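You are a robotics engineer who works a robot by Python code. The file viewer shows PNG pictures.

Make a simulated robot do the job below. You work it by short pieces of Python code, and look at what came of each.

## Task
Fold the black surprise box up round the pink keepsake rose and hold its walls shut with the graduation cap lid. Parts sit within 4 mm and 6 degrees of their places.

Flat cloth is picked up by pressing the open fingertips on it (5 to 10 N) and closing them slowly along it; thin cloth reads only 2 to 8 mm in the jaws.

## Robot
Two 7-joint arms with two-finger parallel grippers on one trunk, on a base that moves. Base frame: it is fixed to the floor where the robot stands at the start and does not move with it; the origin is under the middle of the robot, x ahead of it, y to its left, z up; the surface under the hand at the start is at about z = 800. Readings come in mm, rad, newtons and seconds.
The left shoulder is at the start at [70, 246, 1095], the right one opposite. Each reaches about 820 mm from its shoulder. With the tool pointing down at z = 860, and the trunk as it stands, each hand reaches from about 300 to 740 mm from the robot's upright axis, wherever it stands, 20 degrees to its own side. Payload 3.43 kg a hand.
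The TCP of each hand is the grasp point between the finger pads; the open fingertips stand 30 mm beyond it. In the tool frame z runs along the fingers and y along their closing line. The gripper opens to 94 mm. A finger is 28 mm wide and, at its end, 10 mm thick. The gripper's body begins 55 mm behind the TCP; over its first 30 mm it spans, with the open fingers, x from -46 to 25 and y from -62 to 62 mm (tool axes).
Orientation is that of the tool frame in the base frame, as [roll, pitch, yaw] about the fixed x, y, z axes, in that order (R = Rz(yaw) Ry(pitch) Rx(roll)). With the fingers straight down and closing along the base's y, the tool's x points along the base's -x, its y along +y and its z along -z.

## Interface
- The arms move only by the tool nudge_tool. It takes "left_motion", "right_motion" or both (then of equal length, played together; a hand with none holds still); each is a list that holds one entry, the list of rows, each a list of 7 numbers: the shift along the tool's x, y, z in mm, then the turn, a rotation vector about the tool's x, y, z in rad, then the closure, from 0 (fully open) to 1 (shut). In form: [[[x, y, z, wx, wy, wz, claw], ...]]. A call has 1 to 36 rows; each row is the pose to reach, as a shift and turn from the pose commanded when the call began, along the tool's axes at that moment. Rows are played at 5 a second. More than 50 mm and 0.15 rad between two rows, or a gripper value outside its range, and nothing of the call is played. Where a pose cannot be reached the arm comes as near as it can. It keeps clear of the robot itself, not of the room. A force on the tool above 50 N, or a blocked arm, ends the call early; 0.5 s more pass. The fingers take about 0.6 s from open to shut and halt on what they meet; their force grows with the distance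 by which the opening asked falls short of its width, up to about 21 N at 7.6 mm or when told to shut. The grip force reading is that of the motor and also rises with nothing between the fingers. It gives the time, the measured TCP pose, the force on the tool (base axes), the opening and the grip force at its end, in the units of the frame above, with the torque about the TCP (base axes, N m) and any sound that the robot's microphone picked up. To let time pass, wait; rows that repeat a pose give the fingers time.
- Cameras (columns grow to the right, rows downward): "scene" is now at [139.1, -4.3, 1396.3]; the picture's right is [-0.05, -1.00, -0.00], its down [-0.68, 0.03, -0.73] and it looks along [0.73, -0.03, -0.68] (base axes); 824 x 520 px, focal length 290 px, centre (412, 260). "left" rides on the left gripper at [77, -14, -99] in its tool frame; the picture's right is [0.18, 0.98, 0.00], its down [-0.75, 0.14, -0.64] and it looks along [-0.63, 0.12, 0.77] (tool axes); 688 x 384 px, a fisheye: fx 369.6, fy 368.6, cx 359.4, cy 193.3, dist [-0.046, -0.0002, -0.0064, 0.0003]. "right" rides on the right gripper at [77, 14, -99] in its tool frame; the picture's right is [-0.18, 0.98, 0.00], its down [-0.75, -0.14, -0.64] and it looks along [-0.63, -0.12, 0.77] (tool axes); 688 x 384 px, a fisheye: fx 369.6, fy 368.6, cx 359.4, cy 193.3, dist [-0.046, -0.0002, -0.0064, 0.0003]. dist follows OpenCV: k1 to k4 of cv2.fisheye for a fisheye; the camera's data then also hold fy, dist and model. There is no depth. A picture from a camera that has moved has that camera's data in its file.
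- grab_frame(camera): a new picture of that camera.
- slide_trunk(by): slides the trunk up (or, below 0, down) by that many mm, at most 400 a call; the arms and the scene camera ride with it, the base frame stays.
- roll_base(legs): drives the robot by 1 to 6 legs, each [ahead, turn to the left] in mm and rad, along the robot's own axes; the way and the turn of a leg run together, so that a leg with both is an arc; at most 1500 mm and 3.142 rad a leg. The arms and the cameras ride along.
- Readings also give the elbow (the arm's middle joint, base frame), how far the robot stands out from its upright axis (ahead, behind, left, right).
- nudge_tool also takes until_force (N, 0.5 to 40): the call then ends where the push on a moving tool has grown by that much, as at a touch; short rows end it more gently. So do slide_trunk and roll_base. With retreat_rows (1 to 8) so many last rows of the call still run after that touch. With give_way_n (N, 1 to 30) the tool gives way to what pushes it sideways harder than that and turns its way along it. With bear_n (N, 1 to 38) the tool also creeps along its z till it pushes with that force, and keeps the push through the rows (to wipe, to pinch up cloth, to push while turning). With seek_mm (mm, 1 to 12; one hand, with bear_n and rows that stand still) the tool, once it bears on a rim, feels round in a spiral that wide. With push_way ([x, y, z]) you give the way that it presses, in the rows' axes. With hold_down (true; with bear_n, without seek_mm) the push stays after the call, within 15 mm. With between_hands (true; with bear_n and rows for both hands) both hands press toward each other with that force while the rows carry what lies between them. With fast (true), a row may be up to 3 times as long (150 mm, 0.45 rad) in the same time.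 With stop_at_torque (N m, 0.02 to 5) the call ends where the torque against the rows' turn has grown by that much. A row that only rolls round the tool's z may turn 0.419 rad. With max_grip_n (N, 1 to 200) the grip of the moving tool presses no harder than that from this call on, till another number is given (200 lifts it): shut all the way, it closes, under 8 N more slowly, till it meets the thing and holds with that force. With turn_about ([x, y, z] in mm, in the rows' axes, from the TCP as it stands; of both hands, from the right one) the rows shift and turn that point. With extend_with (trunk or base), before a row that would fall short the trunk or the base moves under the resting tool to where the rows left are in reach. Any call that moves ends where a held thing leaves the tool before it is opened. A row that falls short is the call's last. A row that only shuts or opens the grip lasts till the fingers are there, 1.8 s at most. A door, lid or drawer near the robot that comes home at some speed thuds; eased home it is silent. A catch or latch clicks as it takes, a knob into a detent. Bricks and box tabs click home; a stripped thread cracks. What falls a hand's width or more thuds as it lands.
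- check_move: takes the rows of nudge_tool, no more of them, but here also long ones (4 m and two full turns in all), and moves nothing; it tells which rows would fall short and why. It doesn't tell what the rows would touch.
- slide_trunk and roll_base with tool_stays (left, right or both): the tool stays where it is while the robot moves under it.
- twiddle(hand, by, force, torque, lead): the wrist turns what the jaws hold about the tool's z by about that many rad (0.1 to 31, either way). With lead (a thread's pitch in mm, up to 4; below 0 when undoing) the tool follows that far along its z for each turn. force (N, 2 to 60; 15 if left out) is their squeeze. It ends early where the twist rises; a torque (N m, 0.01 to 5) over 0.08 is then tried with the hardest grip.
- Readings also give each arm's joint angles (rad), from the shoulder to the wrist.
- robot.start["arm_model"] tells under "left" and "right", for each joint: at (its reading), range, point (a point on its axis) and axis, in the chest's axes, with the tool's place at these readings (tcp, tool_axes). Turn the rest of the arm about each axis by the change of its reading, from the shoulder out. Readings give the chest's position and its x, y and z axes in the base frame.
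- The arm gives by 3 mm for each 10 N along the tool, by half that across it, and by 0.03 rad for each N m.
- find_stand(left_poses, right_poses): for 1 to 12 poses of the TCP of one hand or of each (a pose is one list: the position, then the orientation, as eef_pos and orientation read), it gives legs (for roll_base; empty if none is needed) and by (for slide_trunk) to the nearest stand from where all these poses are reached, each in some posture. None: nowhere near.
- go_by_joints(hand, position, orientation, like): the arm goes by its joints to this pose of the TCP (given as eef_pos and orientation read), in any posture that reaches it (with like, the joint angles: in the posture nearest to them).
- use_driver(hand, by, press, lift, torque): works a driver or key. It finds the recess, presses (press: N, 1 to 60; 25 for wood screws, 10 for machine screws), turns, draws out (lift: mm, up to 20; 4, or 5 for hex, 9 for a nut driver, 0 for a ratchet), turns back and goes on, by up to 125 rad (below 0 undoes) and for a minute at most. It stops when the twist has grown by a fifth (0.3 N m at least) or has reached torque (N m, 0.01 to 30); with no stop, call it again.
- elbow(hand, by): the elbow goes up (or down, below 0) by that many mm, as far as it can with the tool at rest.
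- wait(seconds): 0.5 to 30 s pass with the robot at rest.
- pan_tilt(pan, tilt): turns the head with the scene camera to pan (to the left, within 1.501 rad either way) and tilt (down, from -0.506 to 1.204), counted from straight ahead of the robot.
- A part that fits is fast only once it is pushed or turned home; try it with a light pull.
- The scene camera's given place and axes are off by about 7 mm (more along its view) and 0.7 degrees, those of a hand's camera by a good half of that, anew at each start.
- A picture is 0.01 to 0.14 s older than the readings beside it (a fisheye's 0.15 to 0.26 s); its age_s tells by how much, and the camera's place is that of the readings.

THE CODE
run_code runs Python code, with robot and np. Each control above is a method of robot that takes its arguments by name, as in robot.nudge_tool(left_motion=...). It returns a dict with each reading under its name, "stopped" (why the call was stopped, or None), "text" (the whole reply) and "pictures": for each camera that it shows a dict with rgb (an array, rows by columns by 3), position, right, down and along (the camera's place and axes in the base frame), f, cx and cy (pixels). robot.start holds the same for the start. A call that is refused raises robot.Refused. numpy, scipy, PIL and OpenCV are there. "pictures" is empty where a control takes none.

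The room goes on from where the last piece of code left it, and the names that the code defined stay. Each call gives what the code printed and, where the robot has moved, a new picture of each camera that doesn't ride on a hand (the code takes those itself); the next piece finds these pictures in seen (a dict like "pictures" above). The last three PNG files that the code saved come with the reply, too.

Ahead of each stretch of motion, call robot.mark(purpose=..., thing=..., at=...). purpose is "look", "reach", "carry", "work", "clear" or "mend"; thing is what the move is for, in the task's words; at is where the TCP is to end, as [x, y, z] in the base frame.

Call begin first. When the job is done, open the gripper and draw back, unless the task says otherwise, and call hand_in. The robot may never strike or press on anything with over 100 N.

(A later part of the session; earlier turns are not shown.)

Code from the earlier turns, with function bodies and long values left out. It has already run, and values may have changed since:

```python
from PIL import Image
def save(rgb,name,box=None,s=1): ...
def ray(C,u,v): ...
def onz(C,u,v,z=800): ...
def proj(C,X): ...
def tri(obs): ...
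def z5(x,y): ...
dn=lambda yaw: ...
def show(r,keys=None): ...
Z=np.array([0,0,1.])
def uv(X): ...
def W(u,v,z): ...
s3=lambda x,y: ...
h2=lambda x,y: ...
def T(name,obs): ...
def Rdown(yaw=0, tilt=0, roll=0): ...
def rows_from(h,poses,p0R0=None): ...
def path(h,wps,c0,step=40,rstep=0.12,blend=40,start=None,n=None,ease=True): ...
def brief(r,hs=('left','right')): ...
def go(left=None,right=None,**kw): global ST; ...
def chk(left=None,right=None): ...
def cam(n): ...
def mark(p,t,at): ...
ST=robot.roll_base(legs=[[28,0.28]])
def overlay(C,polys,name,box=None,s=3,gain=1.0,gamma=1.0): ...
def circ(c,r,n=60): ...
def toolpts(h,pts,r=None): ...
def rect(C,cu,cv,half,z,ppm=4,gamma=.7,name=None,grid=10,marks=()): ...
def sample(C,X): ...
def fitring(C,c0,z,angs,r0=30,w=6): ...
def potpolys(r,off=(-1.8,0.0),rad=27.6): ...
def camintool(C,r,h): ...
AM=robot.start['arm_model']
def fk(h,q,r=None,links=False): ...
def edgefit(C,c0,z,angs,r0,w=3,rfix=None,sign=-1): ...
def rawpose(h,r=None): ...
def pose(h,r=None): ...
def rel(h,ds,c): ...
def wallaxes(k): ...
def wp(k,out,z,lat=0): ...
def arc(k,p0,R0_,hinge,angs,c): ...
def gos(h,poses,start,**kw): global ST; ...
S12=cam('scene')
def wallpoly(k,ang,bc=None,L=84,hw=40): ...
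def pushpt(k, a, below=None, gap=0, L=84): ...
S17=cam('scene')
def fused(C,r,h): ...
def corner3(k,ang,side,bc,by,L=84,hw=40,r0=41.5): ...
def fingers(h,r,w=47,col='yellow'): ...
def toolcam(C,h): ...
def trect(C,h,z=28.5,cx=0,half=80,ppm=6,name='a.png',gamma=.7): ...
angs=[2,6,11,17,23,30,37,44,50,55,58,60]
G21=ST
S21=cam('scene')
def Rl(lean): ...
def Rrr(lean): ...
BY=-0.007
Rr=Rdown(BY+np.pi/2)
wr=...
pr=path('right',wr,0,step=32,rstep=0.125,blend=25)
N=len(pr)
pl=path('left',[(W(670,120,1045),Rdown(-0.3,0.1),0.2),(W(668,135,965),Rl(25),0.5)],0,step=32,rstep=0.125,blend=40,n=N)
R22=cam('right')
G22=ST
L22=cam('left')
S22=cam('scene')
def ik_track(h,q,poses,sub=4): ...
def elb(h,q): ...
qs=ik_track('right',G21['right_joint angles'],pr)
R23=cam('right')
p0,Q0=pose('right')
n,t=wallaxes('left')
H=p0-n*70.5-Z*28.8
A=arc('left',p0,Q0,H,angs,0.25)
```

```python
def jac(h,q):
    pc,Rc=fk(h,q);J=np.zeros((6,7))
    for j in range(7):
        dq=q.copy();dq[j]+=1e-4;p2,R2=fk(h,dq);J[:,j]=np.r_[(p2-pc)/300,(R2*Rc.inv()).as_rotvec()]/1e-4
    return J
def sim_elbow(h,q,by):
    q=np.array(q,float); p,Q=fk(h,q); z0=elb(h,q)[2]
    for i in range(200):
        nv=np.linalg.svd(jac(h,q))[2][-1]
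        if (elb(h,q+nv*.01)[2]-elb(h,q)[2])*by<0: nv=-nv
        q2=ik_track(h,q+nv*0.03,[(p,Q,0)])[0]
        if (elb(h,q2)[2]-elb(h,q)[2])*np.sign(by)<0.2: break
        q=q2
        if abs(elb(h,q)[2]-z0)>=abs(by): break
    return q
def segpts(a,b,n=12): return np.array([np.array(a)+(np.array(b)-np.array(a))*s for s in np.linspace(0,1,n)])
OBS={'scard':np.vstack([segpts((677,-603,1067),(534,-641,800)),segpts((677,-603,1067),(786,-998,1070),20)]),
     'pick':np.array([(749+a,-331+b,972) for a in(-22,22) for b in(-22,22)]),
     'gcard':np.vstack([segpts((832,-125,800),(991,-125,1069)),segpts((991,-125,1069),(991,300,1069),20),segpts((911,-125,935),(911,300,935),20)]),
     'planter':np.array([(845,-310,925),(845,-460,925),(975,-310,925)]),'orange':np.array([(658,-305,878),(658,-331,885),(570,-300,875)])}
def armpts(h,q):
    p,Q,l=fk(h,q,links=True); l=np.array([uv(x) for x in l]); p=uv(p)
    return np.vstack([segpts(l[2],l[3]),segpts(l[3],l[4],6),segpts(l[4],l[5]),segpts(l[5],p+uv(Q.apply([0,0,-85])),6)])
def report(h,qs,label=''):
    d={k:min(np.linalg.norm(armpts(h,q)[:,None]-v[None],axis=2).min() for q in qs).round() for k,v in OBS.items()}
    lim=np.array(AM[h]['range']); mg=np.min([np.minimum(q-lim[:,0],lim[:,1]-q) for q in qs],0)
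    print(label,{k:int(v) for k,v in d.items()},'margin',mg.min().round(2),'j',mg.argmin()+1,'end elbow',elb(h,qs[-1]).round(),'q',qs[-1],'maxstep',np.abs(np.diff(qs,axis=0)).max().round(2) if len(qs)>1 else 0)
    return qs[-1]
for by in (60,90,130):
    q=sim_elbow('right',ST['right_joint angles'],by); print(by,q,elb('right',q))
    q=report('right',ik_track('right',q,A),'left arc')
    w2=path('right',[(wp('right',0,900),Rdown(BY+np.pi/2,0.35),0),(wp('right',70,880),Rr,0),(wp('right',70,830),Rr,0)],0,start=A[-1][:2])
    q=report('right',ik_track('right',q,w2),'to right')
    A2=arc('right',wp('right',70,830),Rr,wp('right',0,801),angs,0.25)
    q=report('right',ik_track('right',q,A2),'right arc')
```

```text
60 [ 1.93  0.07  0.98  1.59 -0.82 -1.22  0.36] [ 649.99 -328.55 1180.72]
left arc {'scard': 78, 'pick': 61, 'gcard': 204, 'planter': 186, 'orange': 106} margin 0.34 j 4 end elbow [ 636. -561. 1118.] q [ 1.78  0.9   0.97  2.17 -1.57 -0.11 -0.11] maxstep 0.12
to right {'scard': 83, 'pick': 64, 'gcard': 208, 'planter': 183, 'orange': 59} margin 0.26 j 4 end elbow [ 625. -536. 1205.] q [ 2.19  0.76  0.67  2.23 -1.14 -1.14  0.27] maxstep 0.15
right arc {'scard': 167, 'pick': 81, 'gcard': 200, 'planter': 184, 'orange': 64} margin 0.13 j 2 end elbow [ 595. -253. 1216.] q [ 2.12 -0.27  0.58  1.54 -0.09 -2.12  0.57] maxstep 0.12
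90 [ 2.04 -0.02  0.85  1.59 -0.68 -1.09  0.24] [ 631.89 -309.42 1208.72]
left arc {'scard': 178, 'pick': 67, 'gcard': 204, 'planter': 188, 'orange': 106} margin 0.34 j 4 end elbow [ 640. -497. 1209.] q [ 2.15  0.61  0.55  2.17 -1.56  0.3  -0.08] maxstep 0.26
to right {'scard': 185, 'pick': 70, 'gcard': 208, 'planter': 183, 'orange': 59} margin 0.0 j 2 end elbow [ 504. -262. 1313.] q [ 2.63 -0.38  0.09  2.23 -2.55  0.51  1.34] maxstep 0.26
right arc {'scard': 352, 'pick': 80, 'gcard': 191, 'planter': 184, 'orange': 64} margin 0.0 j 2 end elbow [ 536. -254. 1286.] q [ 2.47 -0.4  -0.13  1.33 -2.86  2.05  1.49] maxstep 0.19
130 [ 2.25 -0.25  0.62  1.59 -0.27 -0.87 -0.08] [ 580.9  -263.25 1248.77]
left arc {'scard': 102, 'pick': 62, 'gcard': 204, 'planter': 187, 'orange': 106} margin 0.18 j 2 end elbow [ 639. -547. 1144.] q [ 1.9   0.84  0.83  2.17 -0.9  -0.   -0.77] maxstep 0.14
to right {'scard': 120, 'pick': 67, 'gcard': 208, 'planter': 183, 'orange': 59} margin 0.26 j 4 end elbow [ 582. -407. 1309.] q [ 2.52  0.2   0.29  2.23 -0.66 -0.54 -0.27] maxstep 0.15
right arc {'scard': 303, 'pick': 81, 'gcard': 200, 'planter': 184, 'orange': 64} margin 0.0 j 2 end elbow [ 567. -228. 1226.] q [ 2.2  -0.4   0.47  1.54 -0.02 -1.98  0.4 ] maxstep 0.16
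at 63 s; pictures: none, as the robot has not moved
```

```python
angs2=[2,6,11,17,23,30,37,43,48,51,53]
A=arc('left',p0,Q0,H,angs2,0.25)
for by in (70,80,90,100,110,120):
    q=sim_elbow('right',ST['right_joint angles'],by); print(by,q,elb('right',q))
    qs=ik_track('right',q,A); print('  q6',np.array(qs)[:,5])
    q=report('right',qs,'  left arc')
    w2=path('right',[(wp('right',0,900),Rdown(BY+np.pi/2,0.3),0),(wp('right',70,880),Rr,0),(wp('right',70,830),Rr,0)],0,start=A[-1][:2])
    q=report('right',ik_track('right',q,w2),'  to right')
    A2=arc('right',wp('right',70,830),Rr,wp('right',0,801),angs,0.25)
    q=report('right',ik_track('right',q,A2),'  right arc')
```

```text
70 [ 1.97  0.04  0.94  1.59 -0.78 -1.18  0.33] [ 645.   -323.04 1189.76]
  q6 [-1.14 -1.06 -0.97 -0.85 -0.74 -0.61 -0.48 -0.37 -0.28 -0.23 -0.2 ]
  left arc {'scard': 110, 'pick': 74, 'gcard': 205, 'planter': 196, 'orange': 131} margin 0.36 j 4 end elbow [ 645. -534. 1146.] q [ 1.89  0.79  0.91  2.15 -1.66 -0.2   0.15] maxstep 0.13
  to right {'scard': 118, 'pick': 76, 'gcard': 208, 'planter': 183, 'orange': 59} margin 0.26 j 4 end elbow [ 623. -524. 1222.] q [ 2.25  0.7   0.61  2.23 -1.11 -1.06  0.23] maxstep 0.15
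  right arc {'scard': 186, 'pick': 81, 'gcard': 200, 'planter': 184, 'orange': 64} margin 0.1 j 2 end elbow [ 589. -247. 1219.] q [ 2.14 -0.3   0.55  1.54 -0.07 -2.08  0.52] maxstep 0.13
80 [ 2.    0.01  0.9   1.59 -0.74 -1.14  0.29] [ 639.61 -317.31 1198.28]
  q6 [-1.1  -1.02 -0.92 -0.8  -0.68 -0.55 -0.41 -0.29 -0.2  -0.15 -0.12]
  left arc {'scard': 130, 'pick': 77, 'gcard': 205, 'planter': 197, 'orange': 131} margin 0.36 j 4 end elbow [ 645. -524. 1165.] q [ 1.97  0.74  0.82  2.15 -1.7  -0.12  0.2 ] maxstep 0.14
  to right {'scard': 149, 'pick': 76, 'gcard': 208, 'planter': 183, 'orange': 59} margin 0.26 j 4 end elbow [ 618. -506. 1243.] q [ 2.32  0.62  0.53  2.23 -1.07 -0.96  0.17] maxstep 0.17
  right arc {'scard': 211, 'pick': 81, 'gcard': 200, 'planter': 184, 'orange': 64} margin 0.06 j 2 end elbow [ 580. -239. 1222.] q [ 2.16 -0.35  0.52  1.54 -0.05 -2.04  0.47] maxstep 0.13
90 [ 2.04 -0.02  0.85  1.59 -0.68 -1.09  0.24] [ 631.89 -309.42 1208.72]
  q6 [-1.05 -0.96 -0.86 -0.73 -0.61 -0.46 -0.31 -0.18 -0.02  0.12  0.17]
  left arc {'scard': 201, 'pick': 85, 'gcard': 205, 'planter': 199, 'orange': 131} margin 0.36 j 4 end elbow [ 638. -475. 1225.] q [ 2.2   0.53  0.57  2.15 -1.48  0.17  0.01] maxstep 0.16
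  to right {'scard': 203, 'pick': 76, 'gcard': 208, 'planter': 183, 'orange': 59} margin 0.0 j 2 end elbow [ 504. -262. 1313.] q [ 2.63 -0.38  0.09  2.23 -2.55  0.51  1.34] maxstep 0.29
  right arc {'scard': 352, 'pick': 80, 'gcard': 191, 'planter': 184, 'orange': 64} margin 0.0 j 2 end elbow [ 536. -254. 1286.] q [ 2.47 -0.4  -0.13  1.33 -2.86  2.05  1.49] maxstep 0.19
100 [ 2.09 -0.06  0.8   1.59 -0.62 -1.04  0.19] [ 623.65 -301.38 1218.16]
  q6 [-1.   -0.91 -0.8  -0.67 -0.55 -0.39 -0.24 -0.11 -0.    0.05  0.08]
  left arc {'scard': 182, 'pick': 83, 'gcard': 205, 'planter': 199, 'orange': 131} margin 0.36 j 4 end elbow [ 642. -493. 1207.] q [ 2.14  0.6   0.64  2.15 -1.37  0.08 -0.11] maxstep 0.15
  to right {'scard': 168, 'pick': 76, 'gcard': 208, 'planter': 183, 'orange': 59} margin 0.26 j 4 end elbow [ 614. -491. 1257.] q [ 2.36  0.55  0.48  2.23 -1.03 -0.88  0.13] maxstep 0.17
  right arc {'scard': 228, 'pick': 81, 'gcard': 200, 'planter': 184, 'orange': 64} margin 0.03 j 2 end elbow [ 573. -233. 1224.] q [ 2.18 -0.38  0.5   1.54 -0.03 -2.01  0.43] maxstep 0.14
110 [ 2.13 -0.11  0.75  1.59 -0.53 -0.99  0.12] [ 612.81 -291.22 1228.48]
  q6 [-0.94 -0.85 -0.74 -0.61 -0.48 -0.33 -0.18 -0.07 -0.    0.03  0.04]
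  left arc {'scard': 171, 'pick': 81, 'gcard': 205, 'planter': 199, 'orange': 131} margin 0.32 j 2 end elbow [ 643. -499. 1199.] q [ 2.11  0.63  0.67  2.15 -1.19  0.04 -0.29] maxstep 0.15
  to right {'scard': 178, 'pick': 76, 'gcard': 208, 'planter': 183, 'orange': 59} margin 0.26 j 4 end elbow [ 605. -464. 1279.] q [ 2.43  0.43  0.41  2.23 -0.94 -0.76  0.03] maxstep 0.15
  right arc {'scard': 257, 'pick': 81, 'gcard': 200, 'planter': 184, 'orange': 64} margin 0.0 j 2 end elbow [ 567. -228. 1226.] q [ 2.2  -0.4   0.47  1.54 -0.02 -1.98  0.4 ] maxstep 0.14
120 [ 2.19 -0.17  0.69  1.59 -0.43 -0.93  0.04] [ 599.29 -279.07 1238.68]
  q6 [-0.89 -0.79 -0.68 -0.55 -0.42 -0.28 -0.15 -0.06 -0.    0.02  0.03]
  left arc {'scard': 168, 'pick': 81, 'gcard': 205, 'planter': 199, 'orange': 131} margin 0.26 j 2 end elbow [ 643. -501. 1196.] q [ 2.1   0.64  0.68  2.15 -1.02  0.03 -0.47] maxstep 0.14
  to right {'scard': 179, 'pick': 76, 'gcard': 208, 'planter': 183, 'orange': 59} margin 0.26 j 4 end elbow [ 594. -435. 1297.] q [ 2.48  0.31  0.34  2.23 -0.82 -0.64 -0.11] maxstep 0.13
  right arc {'scard': 283, 'pick': 81, 'gcard': 200, 'planter': 184, 'orange': 64} margin 0.0 j 2 end elbow [ 567. -228. 1226.] q [ 2.2  -0.4   0.47  1.54 -0.02 -1.98  0.4 ] maxstep 0.15
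at 63 s; pictures: none, as the robot has not moved
```

```python
mark('work','surprise box left wall',A[-1][0])
ST=robot.elbow(hand='right',by=76); brief(ST,['right'])
qs=ik_track('right',ST['right_joint angles'],A); report('right',qs,'left arc'); print(np.array(qs)[:,5])
e=elb('right',qs[-1])
if e[2]>1140 and abs(ST['right_grip_width']-80.7)<1:
    gos('right',A,(p0,Q0)); CMD=A[-1][:2]
    R24=cam('right');G24=ST
    gos('right',[(CMD[0],CMD[1],0.0)],CMD)
    R25=cam('right');G25=ST;L25=cam('left');S25=cam('scene')
    save(R24['rgb'],'r.png',s=2); save(L25['rgb'],'l.png',(240,40,440,240),s=5)
```

```text
t 64.1 stopped None
  right uv [671.48 -35.42 830.47] ori [3.139, -0.005, -1.807] F [-0.73 -0.38  0.9 ] M [0.02, -0.03, 0.0] w 80.7 g 7.8 elbow [ 650.92 -329.3  1185.8 ] q [1.953, 0.051, 0.955, 1.59, -0.799, -1.196, 0.339]
left arc {'scard': 104, 'pick': 74, 'gcard': 205, 'planter': 196, 'orange': 131} margin 0.36 j 4 end elbow [ 644. -537. 1140.] q [ 1.86  0.81  0.94  2.15 -1.65 -0.22  0.13] maxstep 0.13
[-1.16 -1.08 -0.99 -0.87 -0.76 -0.63 -0.51 -0.4  -0.31 -0.26 -0.22]
t 66.7 stopped None
  right uv [671.95 -86.06 874.75] ori [-3.141, 0.92, -1.807] F [-0.12  0.49  0.8 ] M [0.0, 0.01, -0.02] w 80.7 g 7.8 elbow [ 648.29 -530.86 1144.9 ] q [1.901, 0.784, 0.897, 2.15, -1.672, -0.187, 0.168]
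  right joints allow a turn about the tool's z of: [2.793, -4.363]
t 67.3 stopped None
  right uv [671.81 -86.1  874.34] ori [-3.141, 0.92, -1.807] F [-0.94  0.5  -0.5 ] M [0.01, 0.02, 0.0] w 93.8 g 0.0 elbow [ 648.29 -530.86 1144.9 ] q [1.901, 0.784, 0.895, 2.15, -1.669, -0.185, 0.164]
  right joints allow a turn about the tool's z of: [2.793, -4.363]
at 67 s; pictures: scene, r.png, l.png
```

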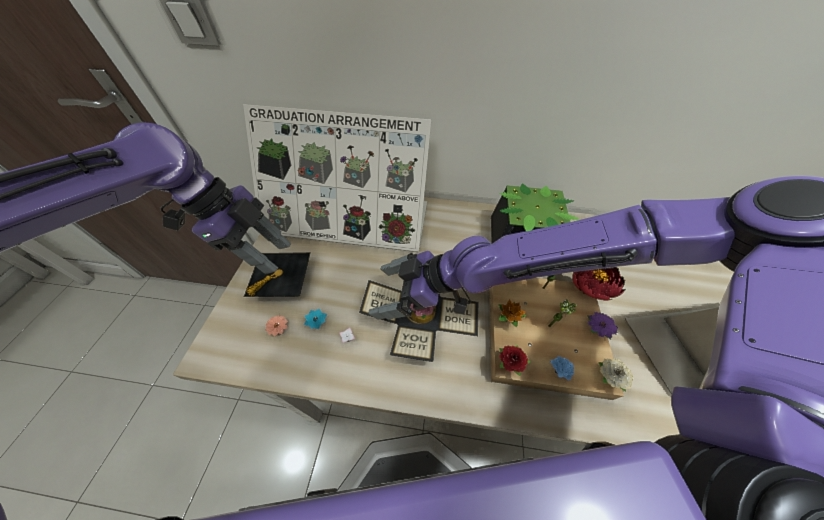

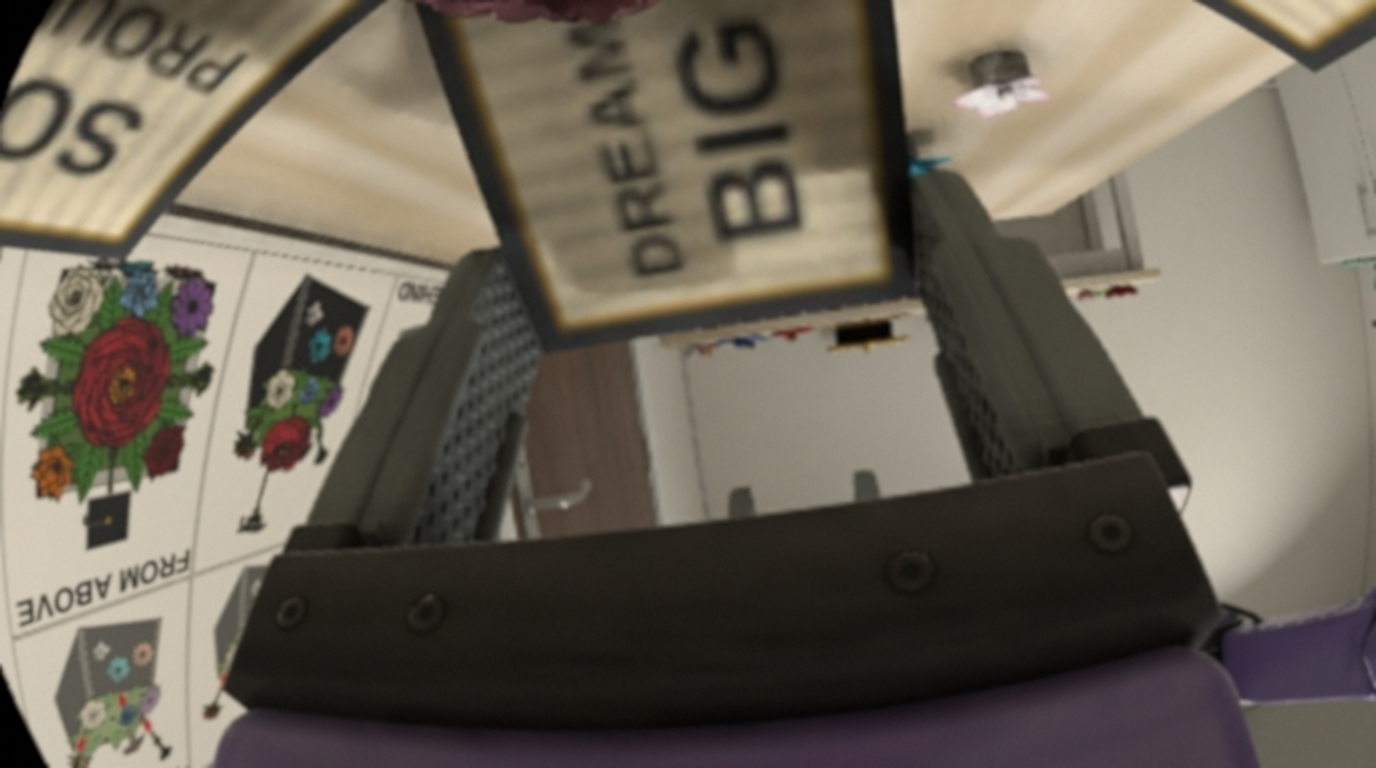

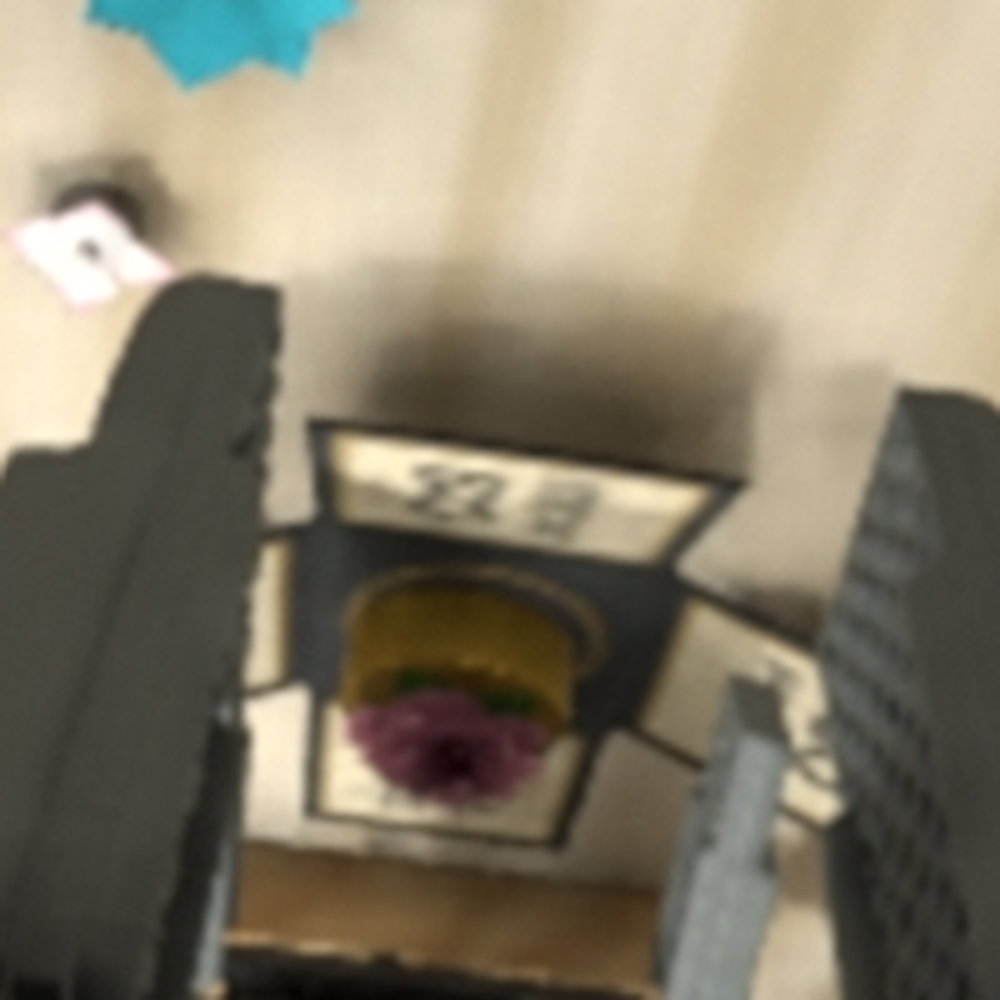

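```python
def side(ims,name,box,s,gamma=.7):
    out=[]
    for C in ims:
        I=Image.fromarray(((np.asarray(C['rgb'])/255.)**gamma*255).astype(np.uint8)).crop(box); out.append(I.resize((I.width*s,I.height*s),Image.BICUBIC))
    O=Image.new('RGB',(sum(i.width for i in out),out[0].height)); x=0
    for i in out: O.paste(i,(x,0)); x+=i.width
    O.save(name)
L25b=cam('left')
side([L22,L25b],'a.png',(295,130,385,210),8)
side([S22,S25],'b.png',(390,280,450,340),12)
save(R25['rgb'],'r.png',s=2)
```

```text
at 67 s; pictures: a.png, b.png, r.png
```

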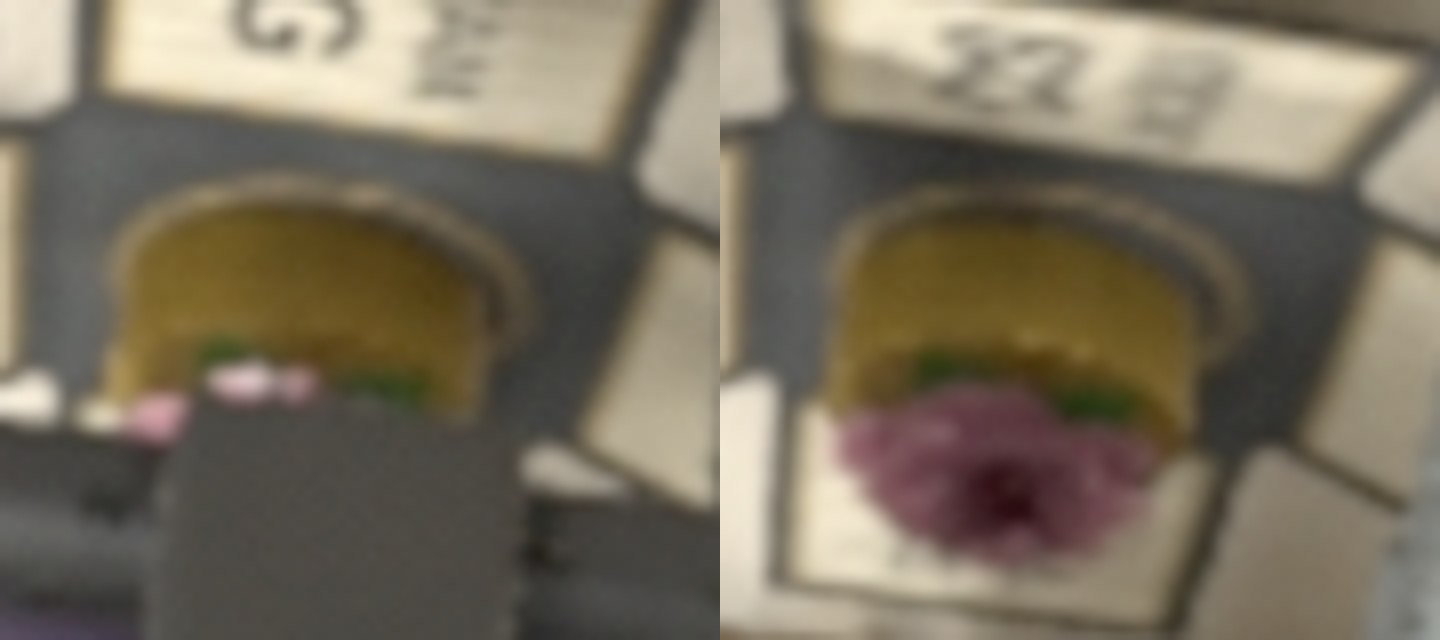

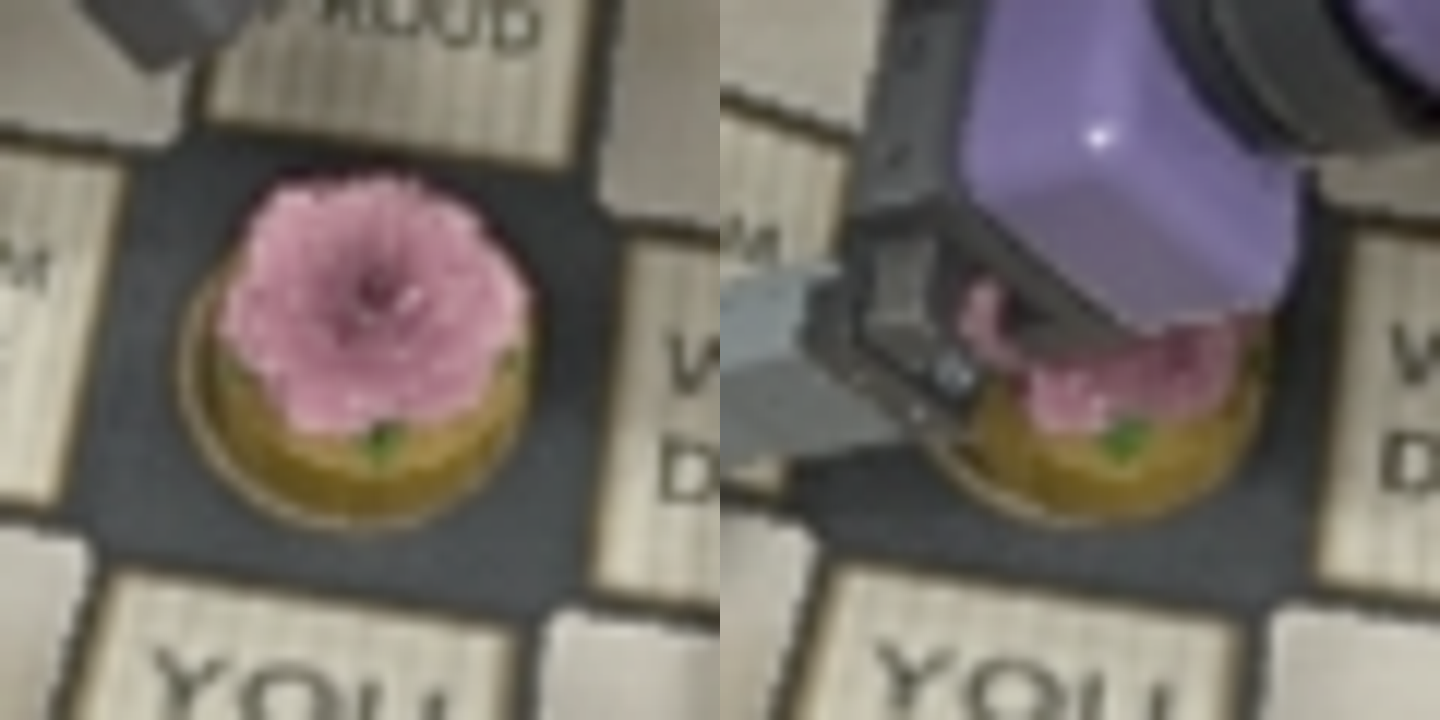

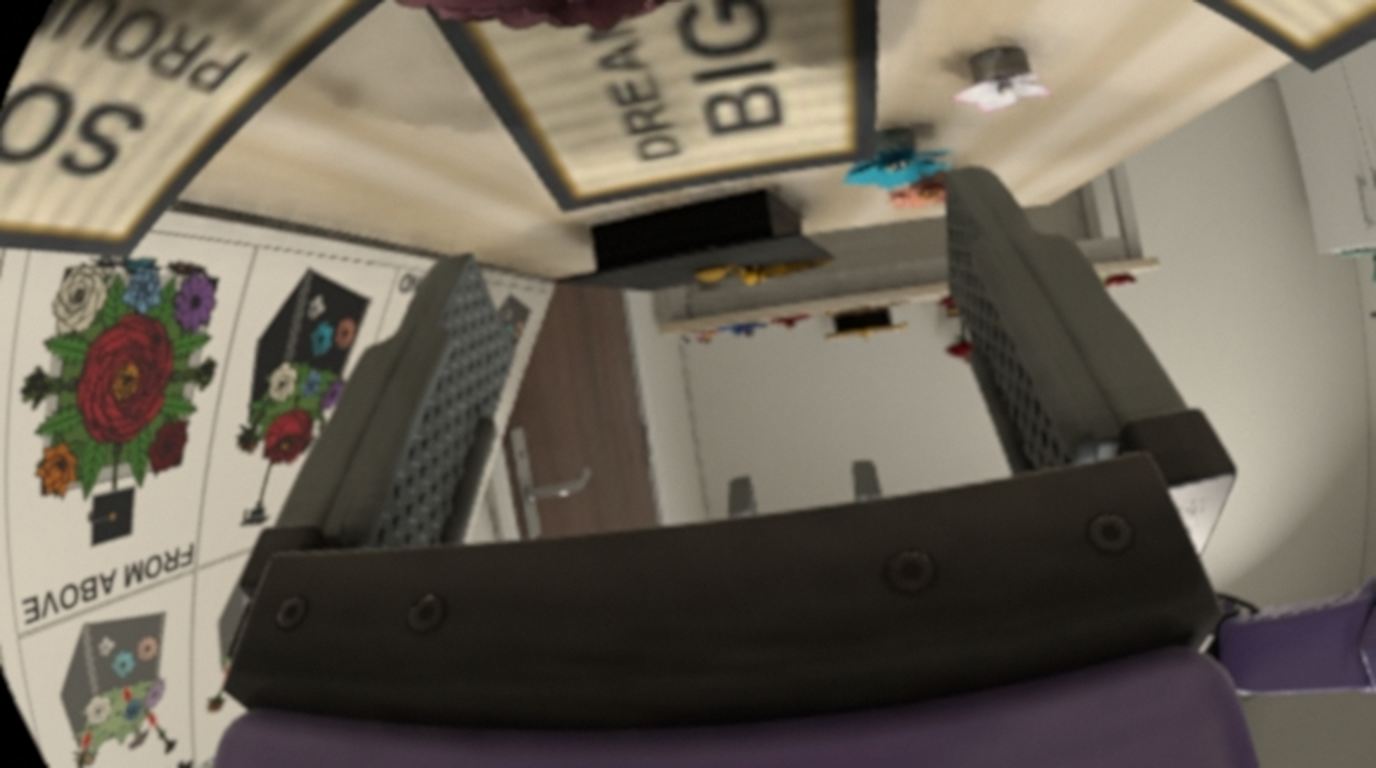

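```python
BC=np.array([671.8,-147.6]); BY=-0.004; Rr=Rdown(BY+np.pi/2)
pr=path('right',[(wp('right',-10,900),Rdown(BY+np.pi/2,0.3),0),(wp('right',68,885),Rr,0),(wp('right',70,842),Rr,0)],0,start=CMD,step=30,blend=40)
report('right',ik_track('right',ST['right_joint angles'],pr),'to right'); chk(right=pr)
mark('reach','surprise box right wall',wp('right',70,830))
gos('right',pr,CMD)
R26=cam('right');G26=ST;L26=cam('left');S26=cam('scene')
rect(fused(R26,G26,'right'),670,-230,70,801.5,6,name='a.png',marks=fingers('right',G26)+[([uv(x) for x in wallpoly('right',0)],'red')])
rect(S26,670,-150,140,801.5,4,name='b.png',grid=20)
```

```text
to right {'scard': 121, 'pick': 75, 'gcard': 208, 'planter': 181, 'orange': 68} margin 0.27 j 4 end elbow [ 618. -525. 1230.] q [ 2.29  0.7   0.61  2.23 -1.06 -1.08  0.2 ] maxstep 0.14
every row is in reach
t 70.2 stopped None
  right uv [ 670.24 -257.15  839.97] ori [3.141, 0.003, -1.808] F [-0.33  0.54 -1.1 ] M [-0.01, 0.03, -0.01] w 93.8 g 0.1 elbow [ 619.52 -521.34 1228.5 ] q [2.283, 0.695, 0.611, 2.229, -1.073, -1.072, 0.213]
  right joints allow a turn about the tool's z of: [4.363, -3.316]
at 70 s; pictures: scene, a.png, b.png
```

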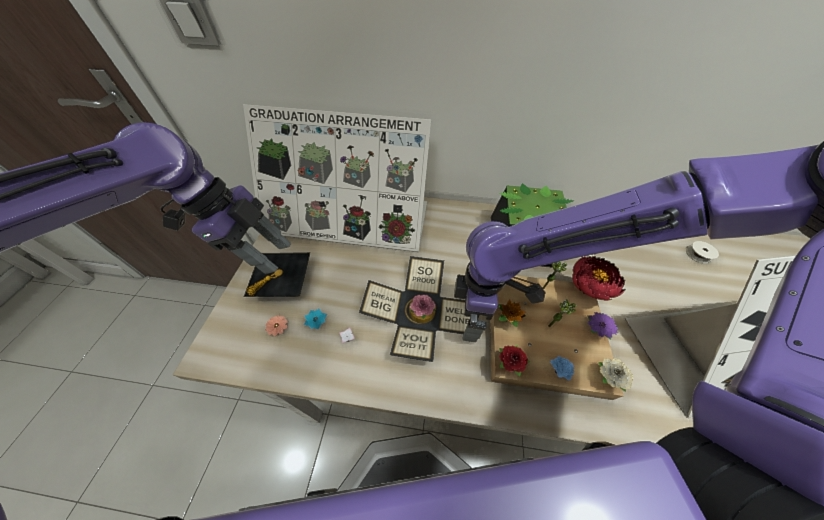

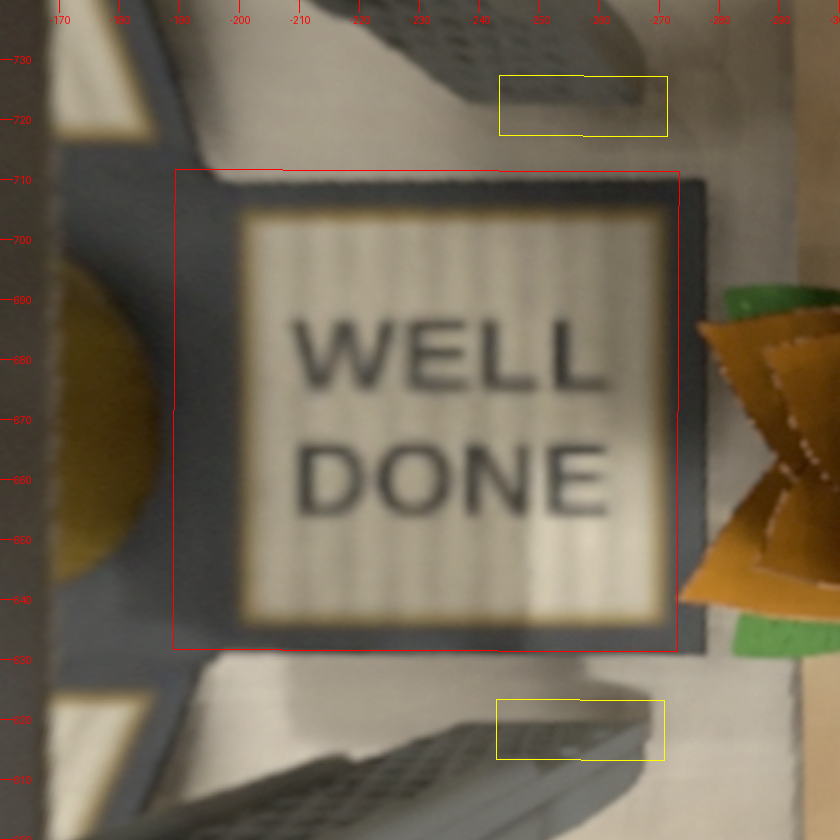

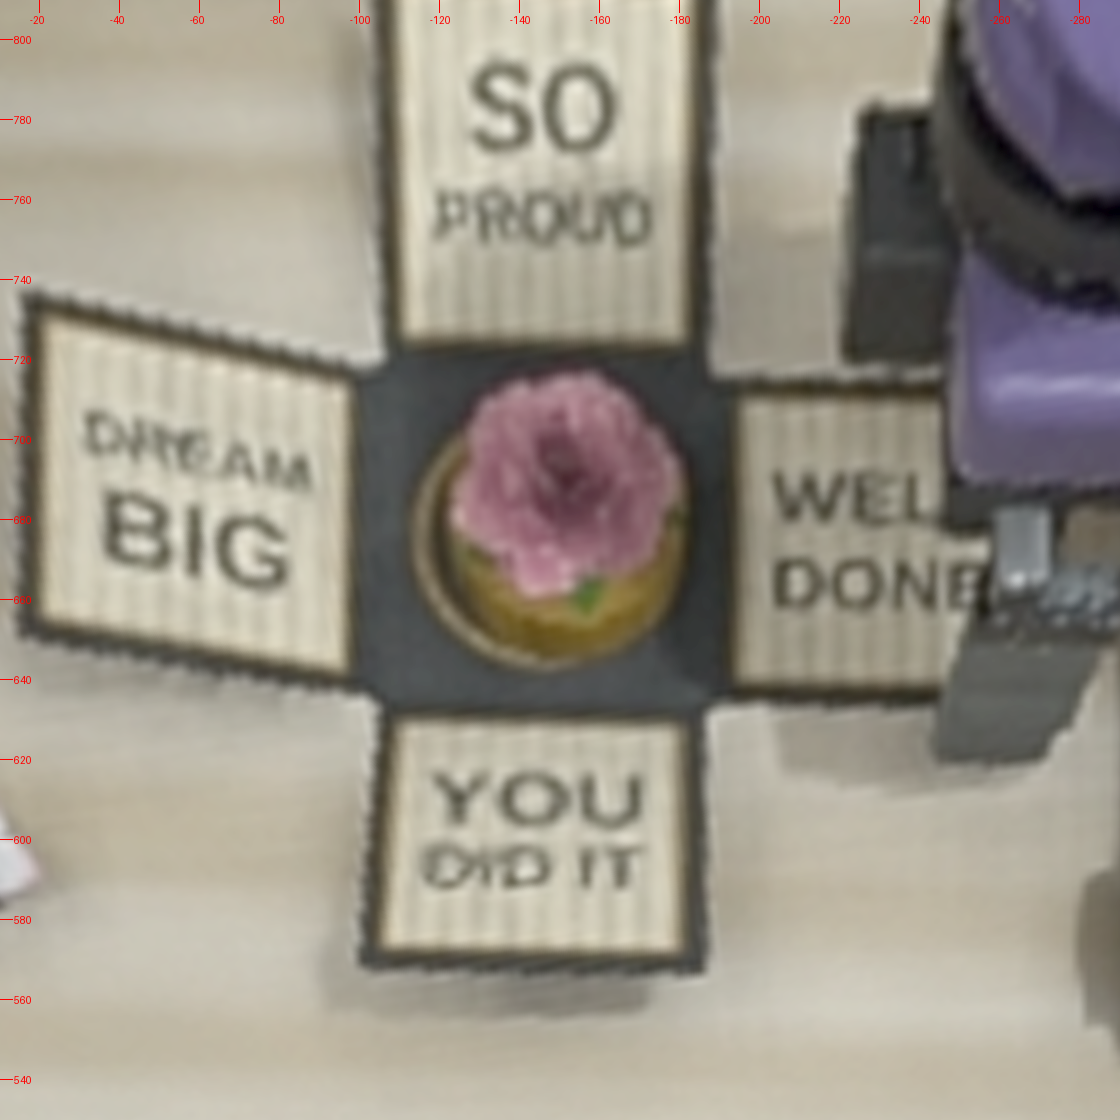

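```python
side([L22,L25b,L26],'a.png',(295,130,385,210),6)
side([S12,S17,S21,S22,S25,S26],'b.png',(400,285,455,335),5)
save(R26['rgb'],'r.png',s=2)
```

```text
at 70 s; pictures: a.png, b.png, r.png
```

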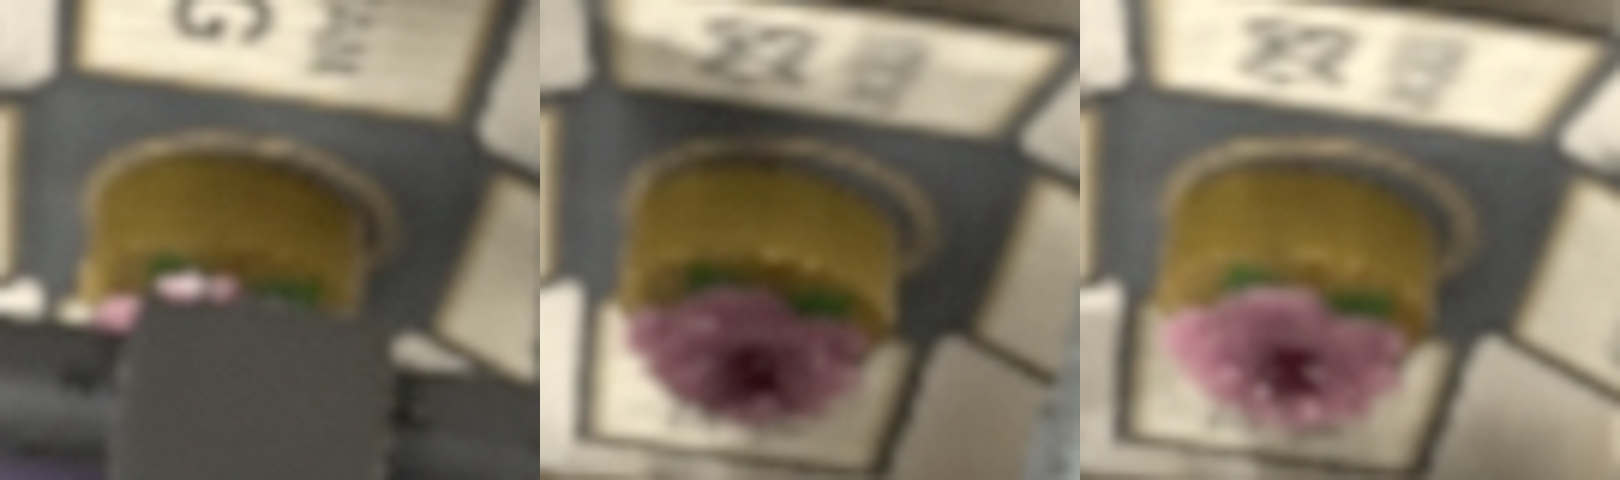

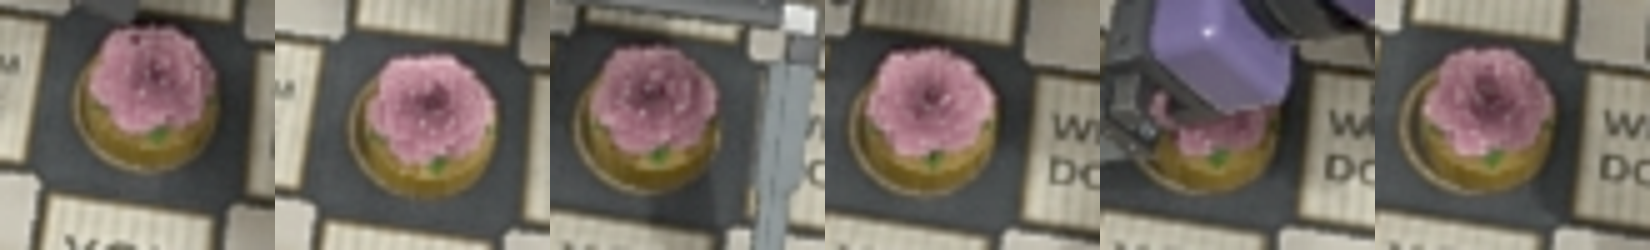

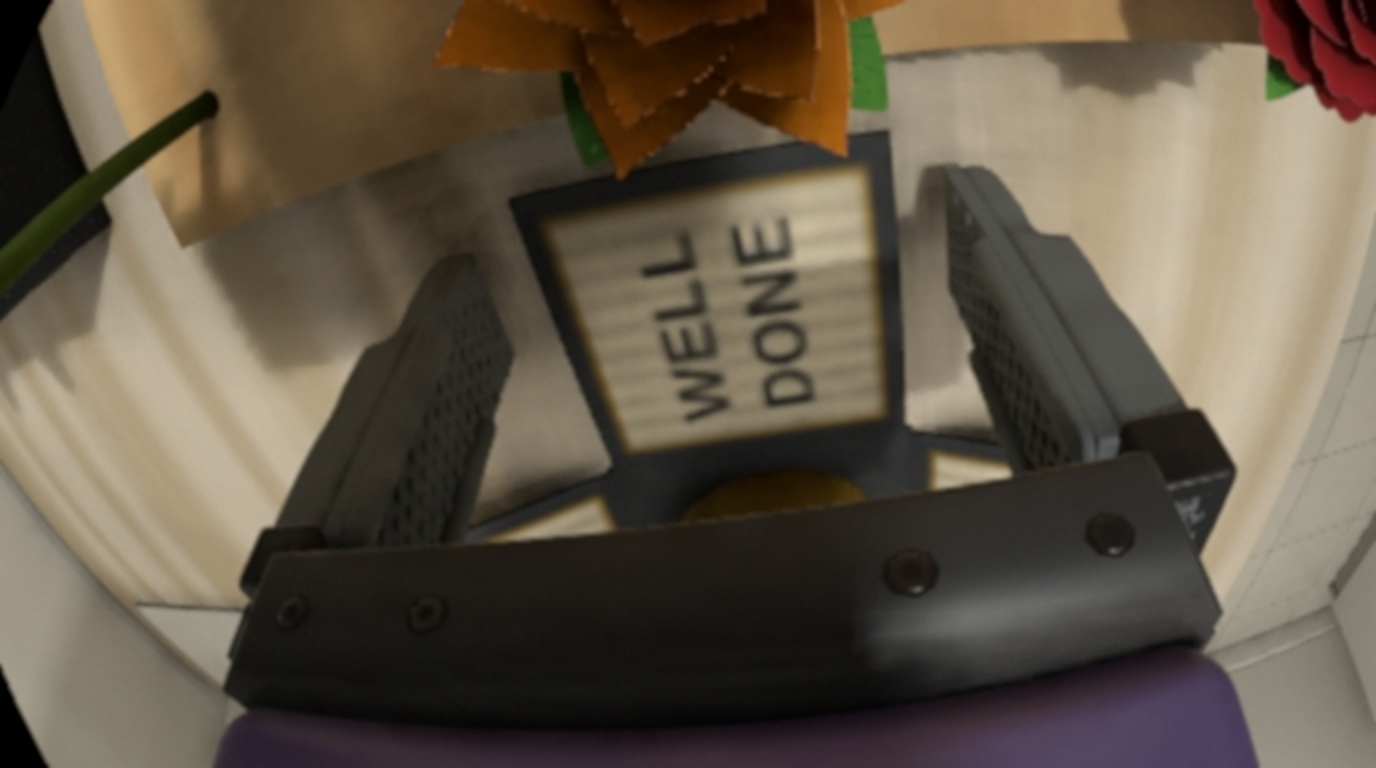

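```python
go(right=rel('right',[(0.3,-4,-z) for z in (4,7,8.5,10,11.5,13,14.5,16,17.5)],0.0),until_force=3)
go(right=rel('right',[(0,0,0)]*4,[0.1,0.2,0.25,0.25]))
R27=cam('right');G27=ST
trect(R27,'right',cx=-30,name='a.png')
p0,Q0=pose('right'); n,t=wallaxes('right'); H=p0-n*70.5-Z*28.8
A=arc('right',p0,Q0,H,[2,7,13,20,27,34,41,48,54,59,62,61,56,49,42,35,30,28],0.25)
report('right',ik_track('right',ST['right_joint angles'],A),'right arc'); chk(right=A)
print(uv(A[10][0]),uv(A[10][0]+A[10][1].apply([0,0,-190])))
```

```text
t 72.1 stopped stopped in row 7 (right hand): the force on the tool changed by as much as was asked; the commanded pose now lies on the row's line, as far along as the tool got
  right uv [ 669.96 -263.15  830.78] ori [-3.141, 0.002, -1.81] F [ 0.14 -0.58  1.3 ] M [-0.01, 0.02, 0.02] w 93.8 g 0.1 elbow [ 621.83 -526.76 1224.2 ] q [2.269, 0.7, 0.59, 2.231, -1.11, -1.049, 0.211]
  right joints allow a turn about the tool's z of: [4.363, -3.316] | stopped in row 7 (right hand): the force on the tool changed by as much as was asked; the commanded pose now lies on the row's line, as far along as the tool got
t 73.7 stopped None
  right uv [ 670.53 -263.07  830.9 ] ori [3.142, 0.002, -1.808] F [ 0.38 -0.32  0.1 ] M [-0.05, -0.02, 0.01] w 80.5 g 8.0 elbow [ 621.83 -526.76 1224.2 ] q [2.269, 0.7, 0.59, 2.229, -1.11, -1.049, 0.211]
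  right joints allow a turn about the tool's z of: [4.363, -3.316]
right arc {'scard': 187, 'pick': 77, 'gcard': 199, 'planter': 182, 'orange': 62} margin 0.07 j 2 end elbow [ 624. -391. 1260.] q [ 2.27  0.22  0.66  1.99 -0.63 -1.48  0.37] maxstep 0.14
every row is in reach
[ 670.78 -200.24  877.87] [671.29 -32.66 967.41]
at 74 s; pictures: scene, a.png
```

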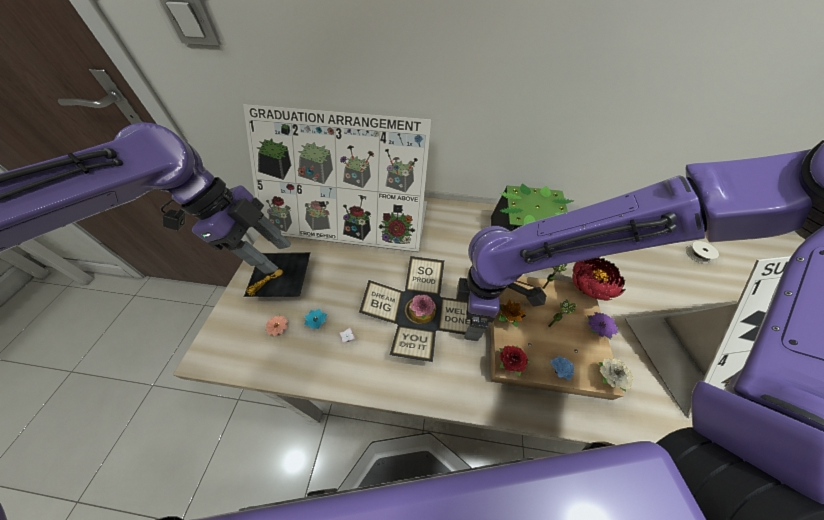

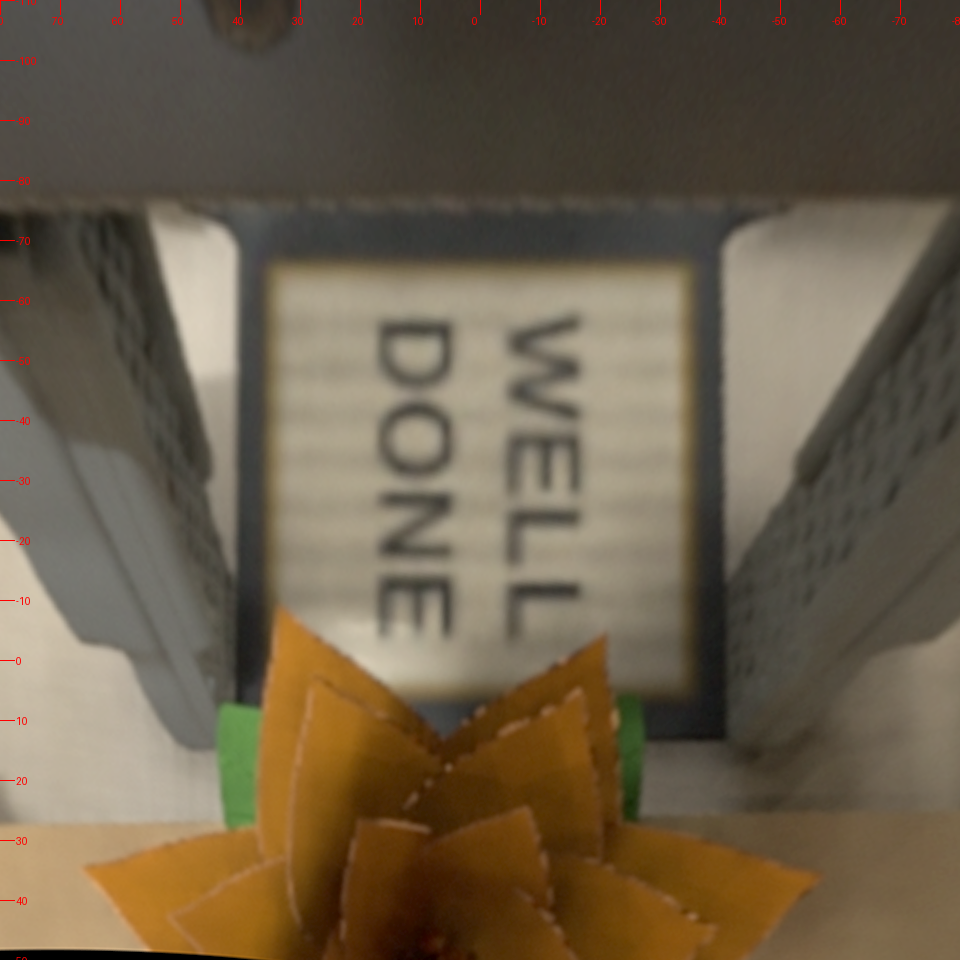

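```python
al=[2,7,13,20,27,34,41,48,54,59,62,61,56,49,42,35,30,28]
A=arc('right',p0,Q0,H,al,0.25)
sh=np.clip((np.arange(len(al))-1)/7,0,1); sh=3*sh**2-2*sh**3
A=[(p+W(0,6,0)*s,Q,c_) for (p,Q,c_),s in zip(A,sh)]
A=A+[(A[-1][0],A[-1][1],0.0)]
mark('work','surprise box right wall',A[-1][0])
gos('right',A,(p0,Q0)); CMD=A[-1][:2]
R28=cam('right');G28=ST;L28=cam('left');S28=cam('scene')
save(R28['rgb'],'r.png',s=2); side([L26,L28],'a.png',(280,110,400,230),6)
rect(S28,670,-150,140,801.5,4,name='b.png',grid=20)
```

```text
t 78.0 stopped None
  right uv [ 671.79 -235.56  858.79] ori [3.141, -0.484, -1.806] F [0.34 0.29 0.5 ] M [0.04, 0.0, 0.0] w 94.2 g 0.0 elbow [ 642.1  -407.76 1236.2 ] q [2.173, 0.302, 0.757, 1.969, -0.677, -1.602, 0.463]
  right joints allow a turn about the tool's z of: [2.443, -4.363]
at 78 s; pictures: scene, r.png, a.png, b.png
```

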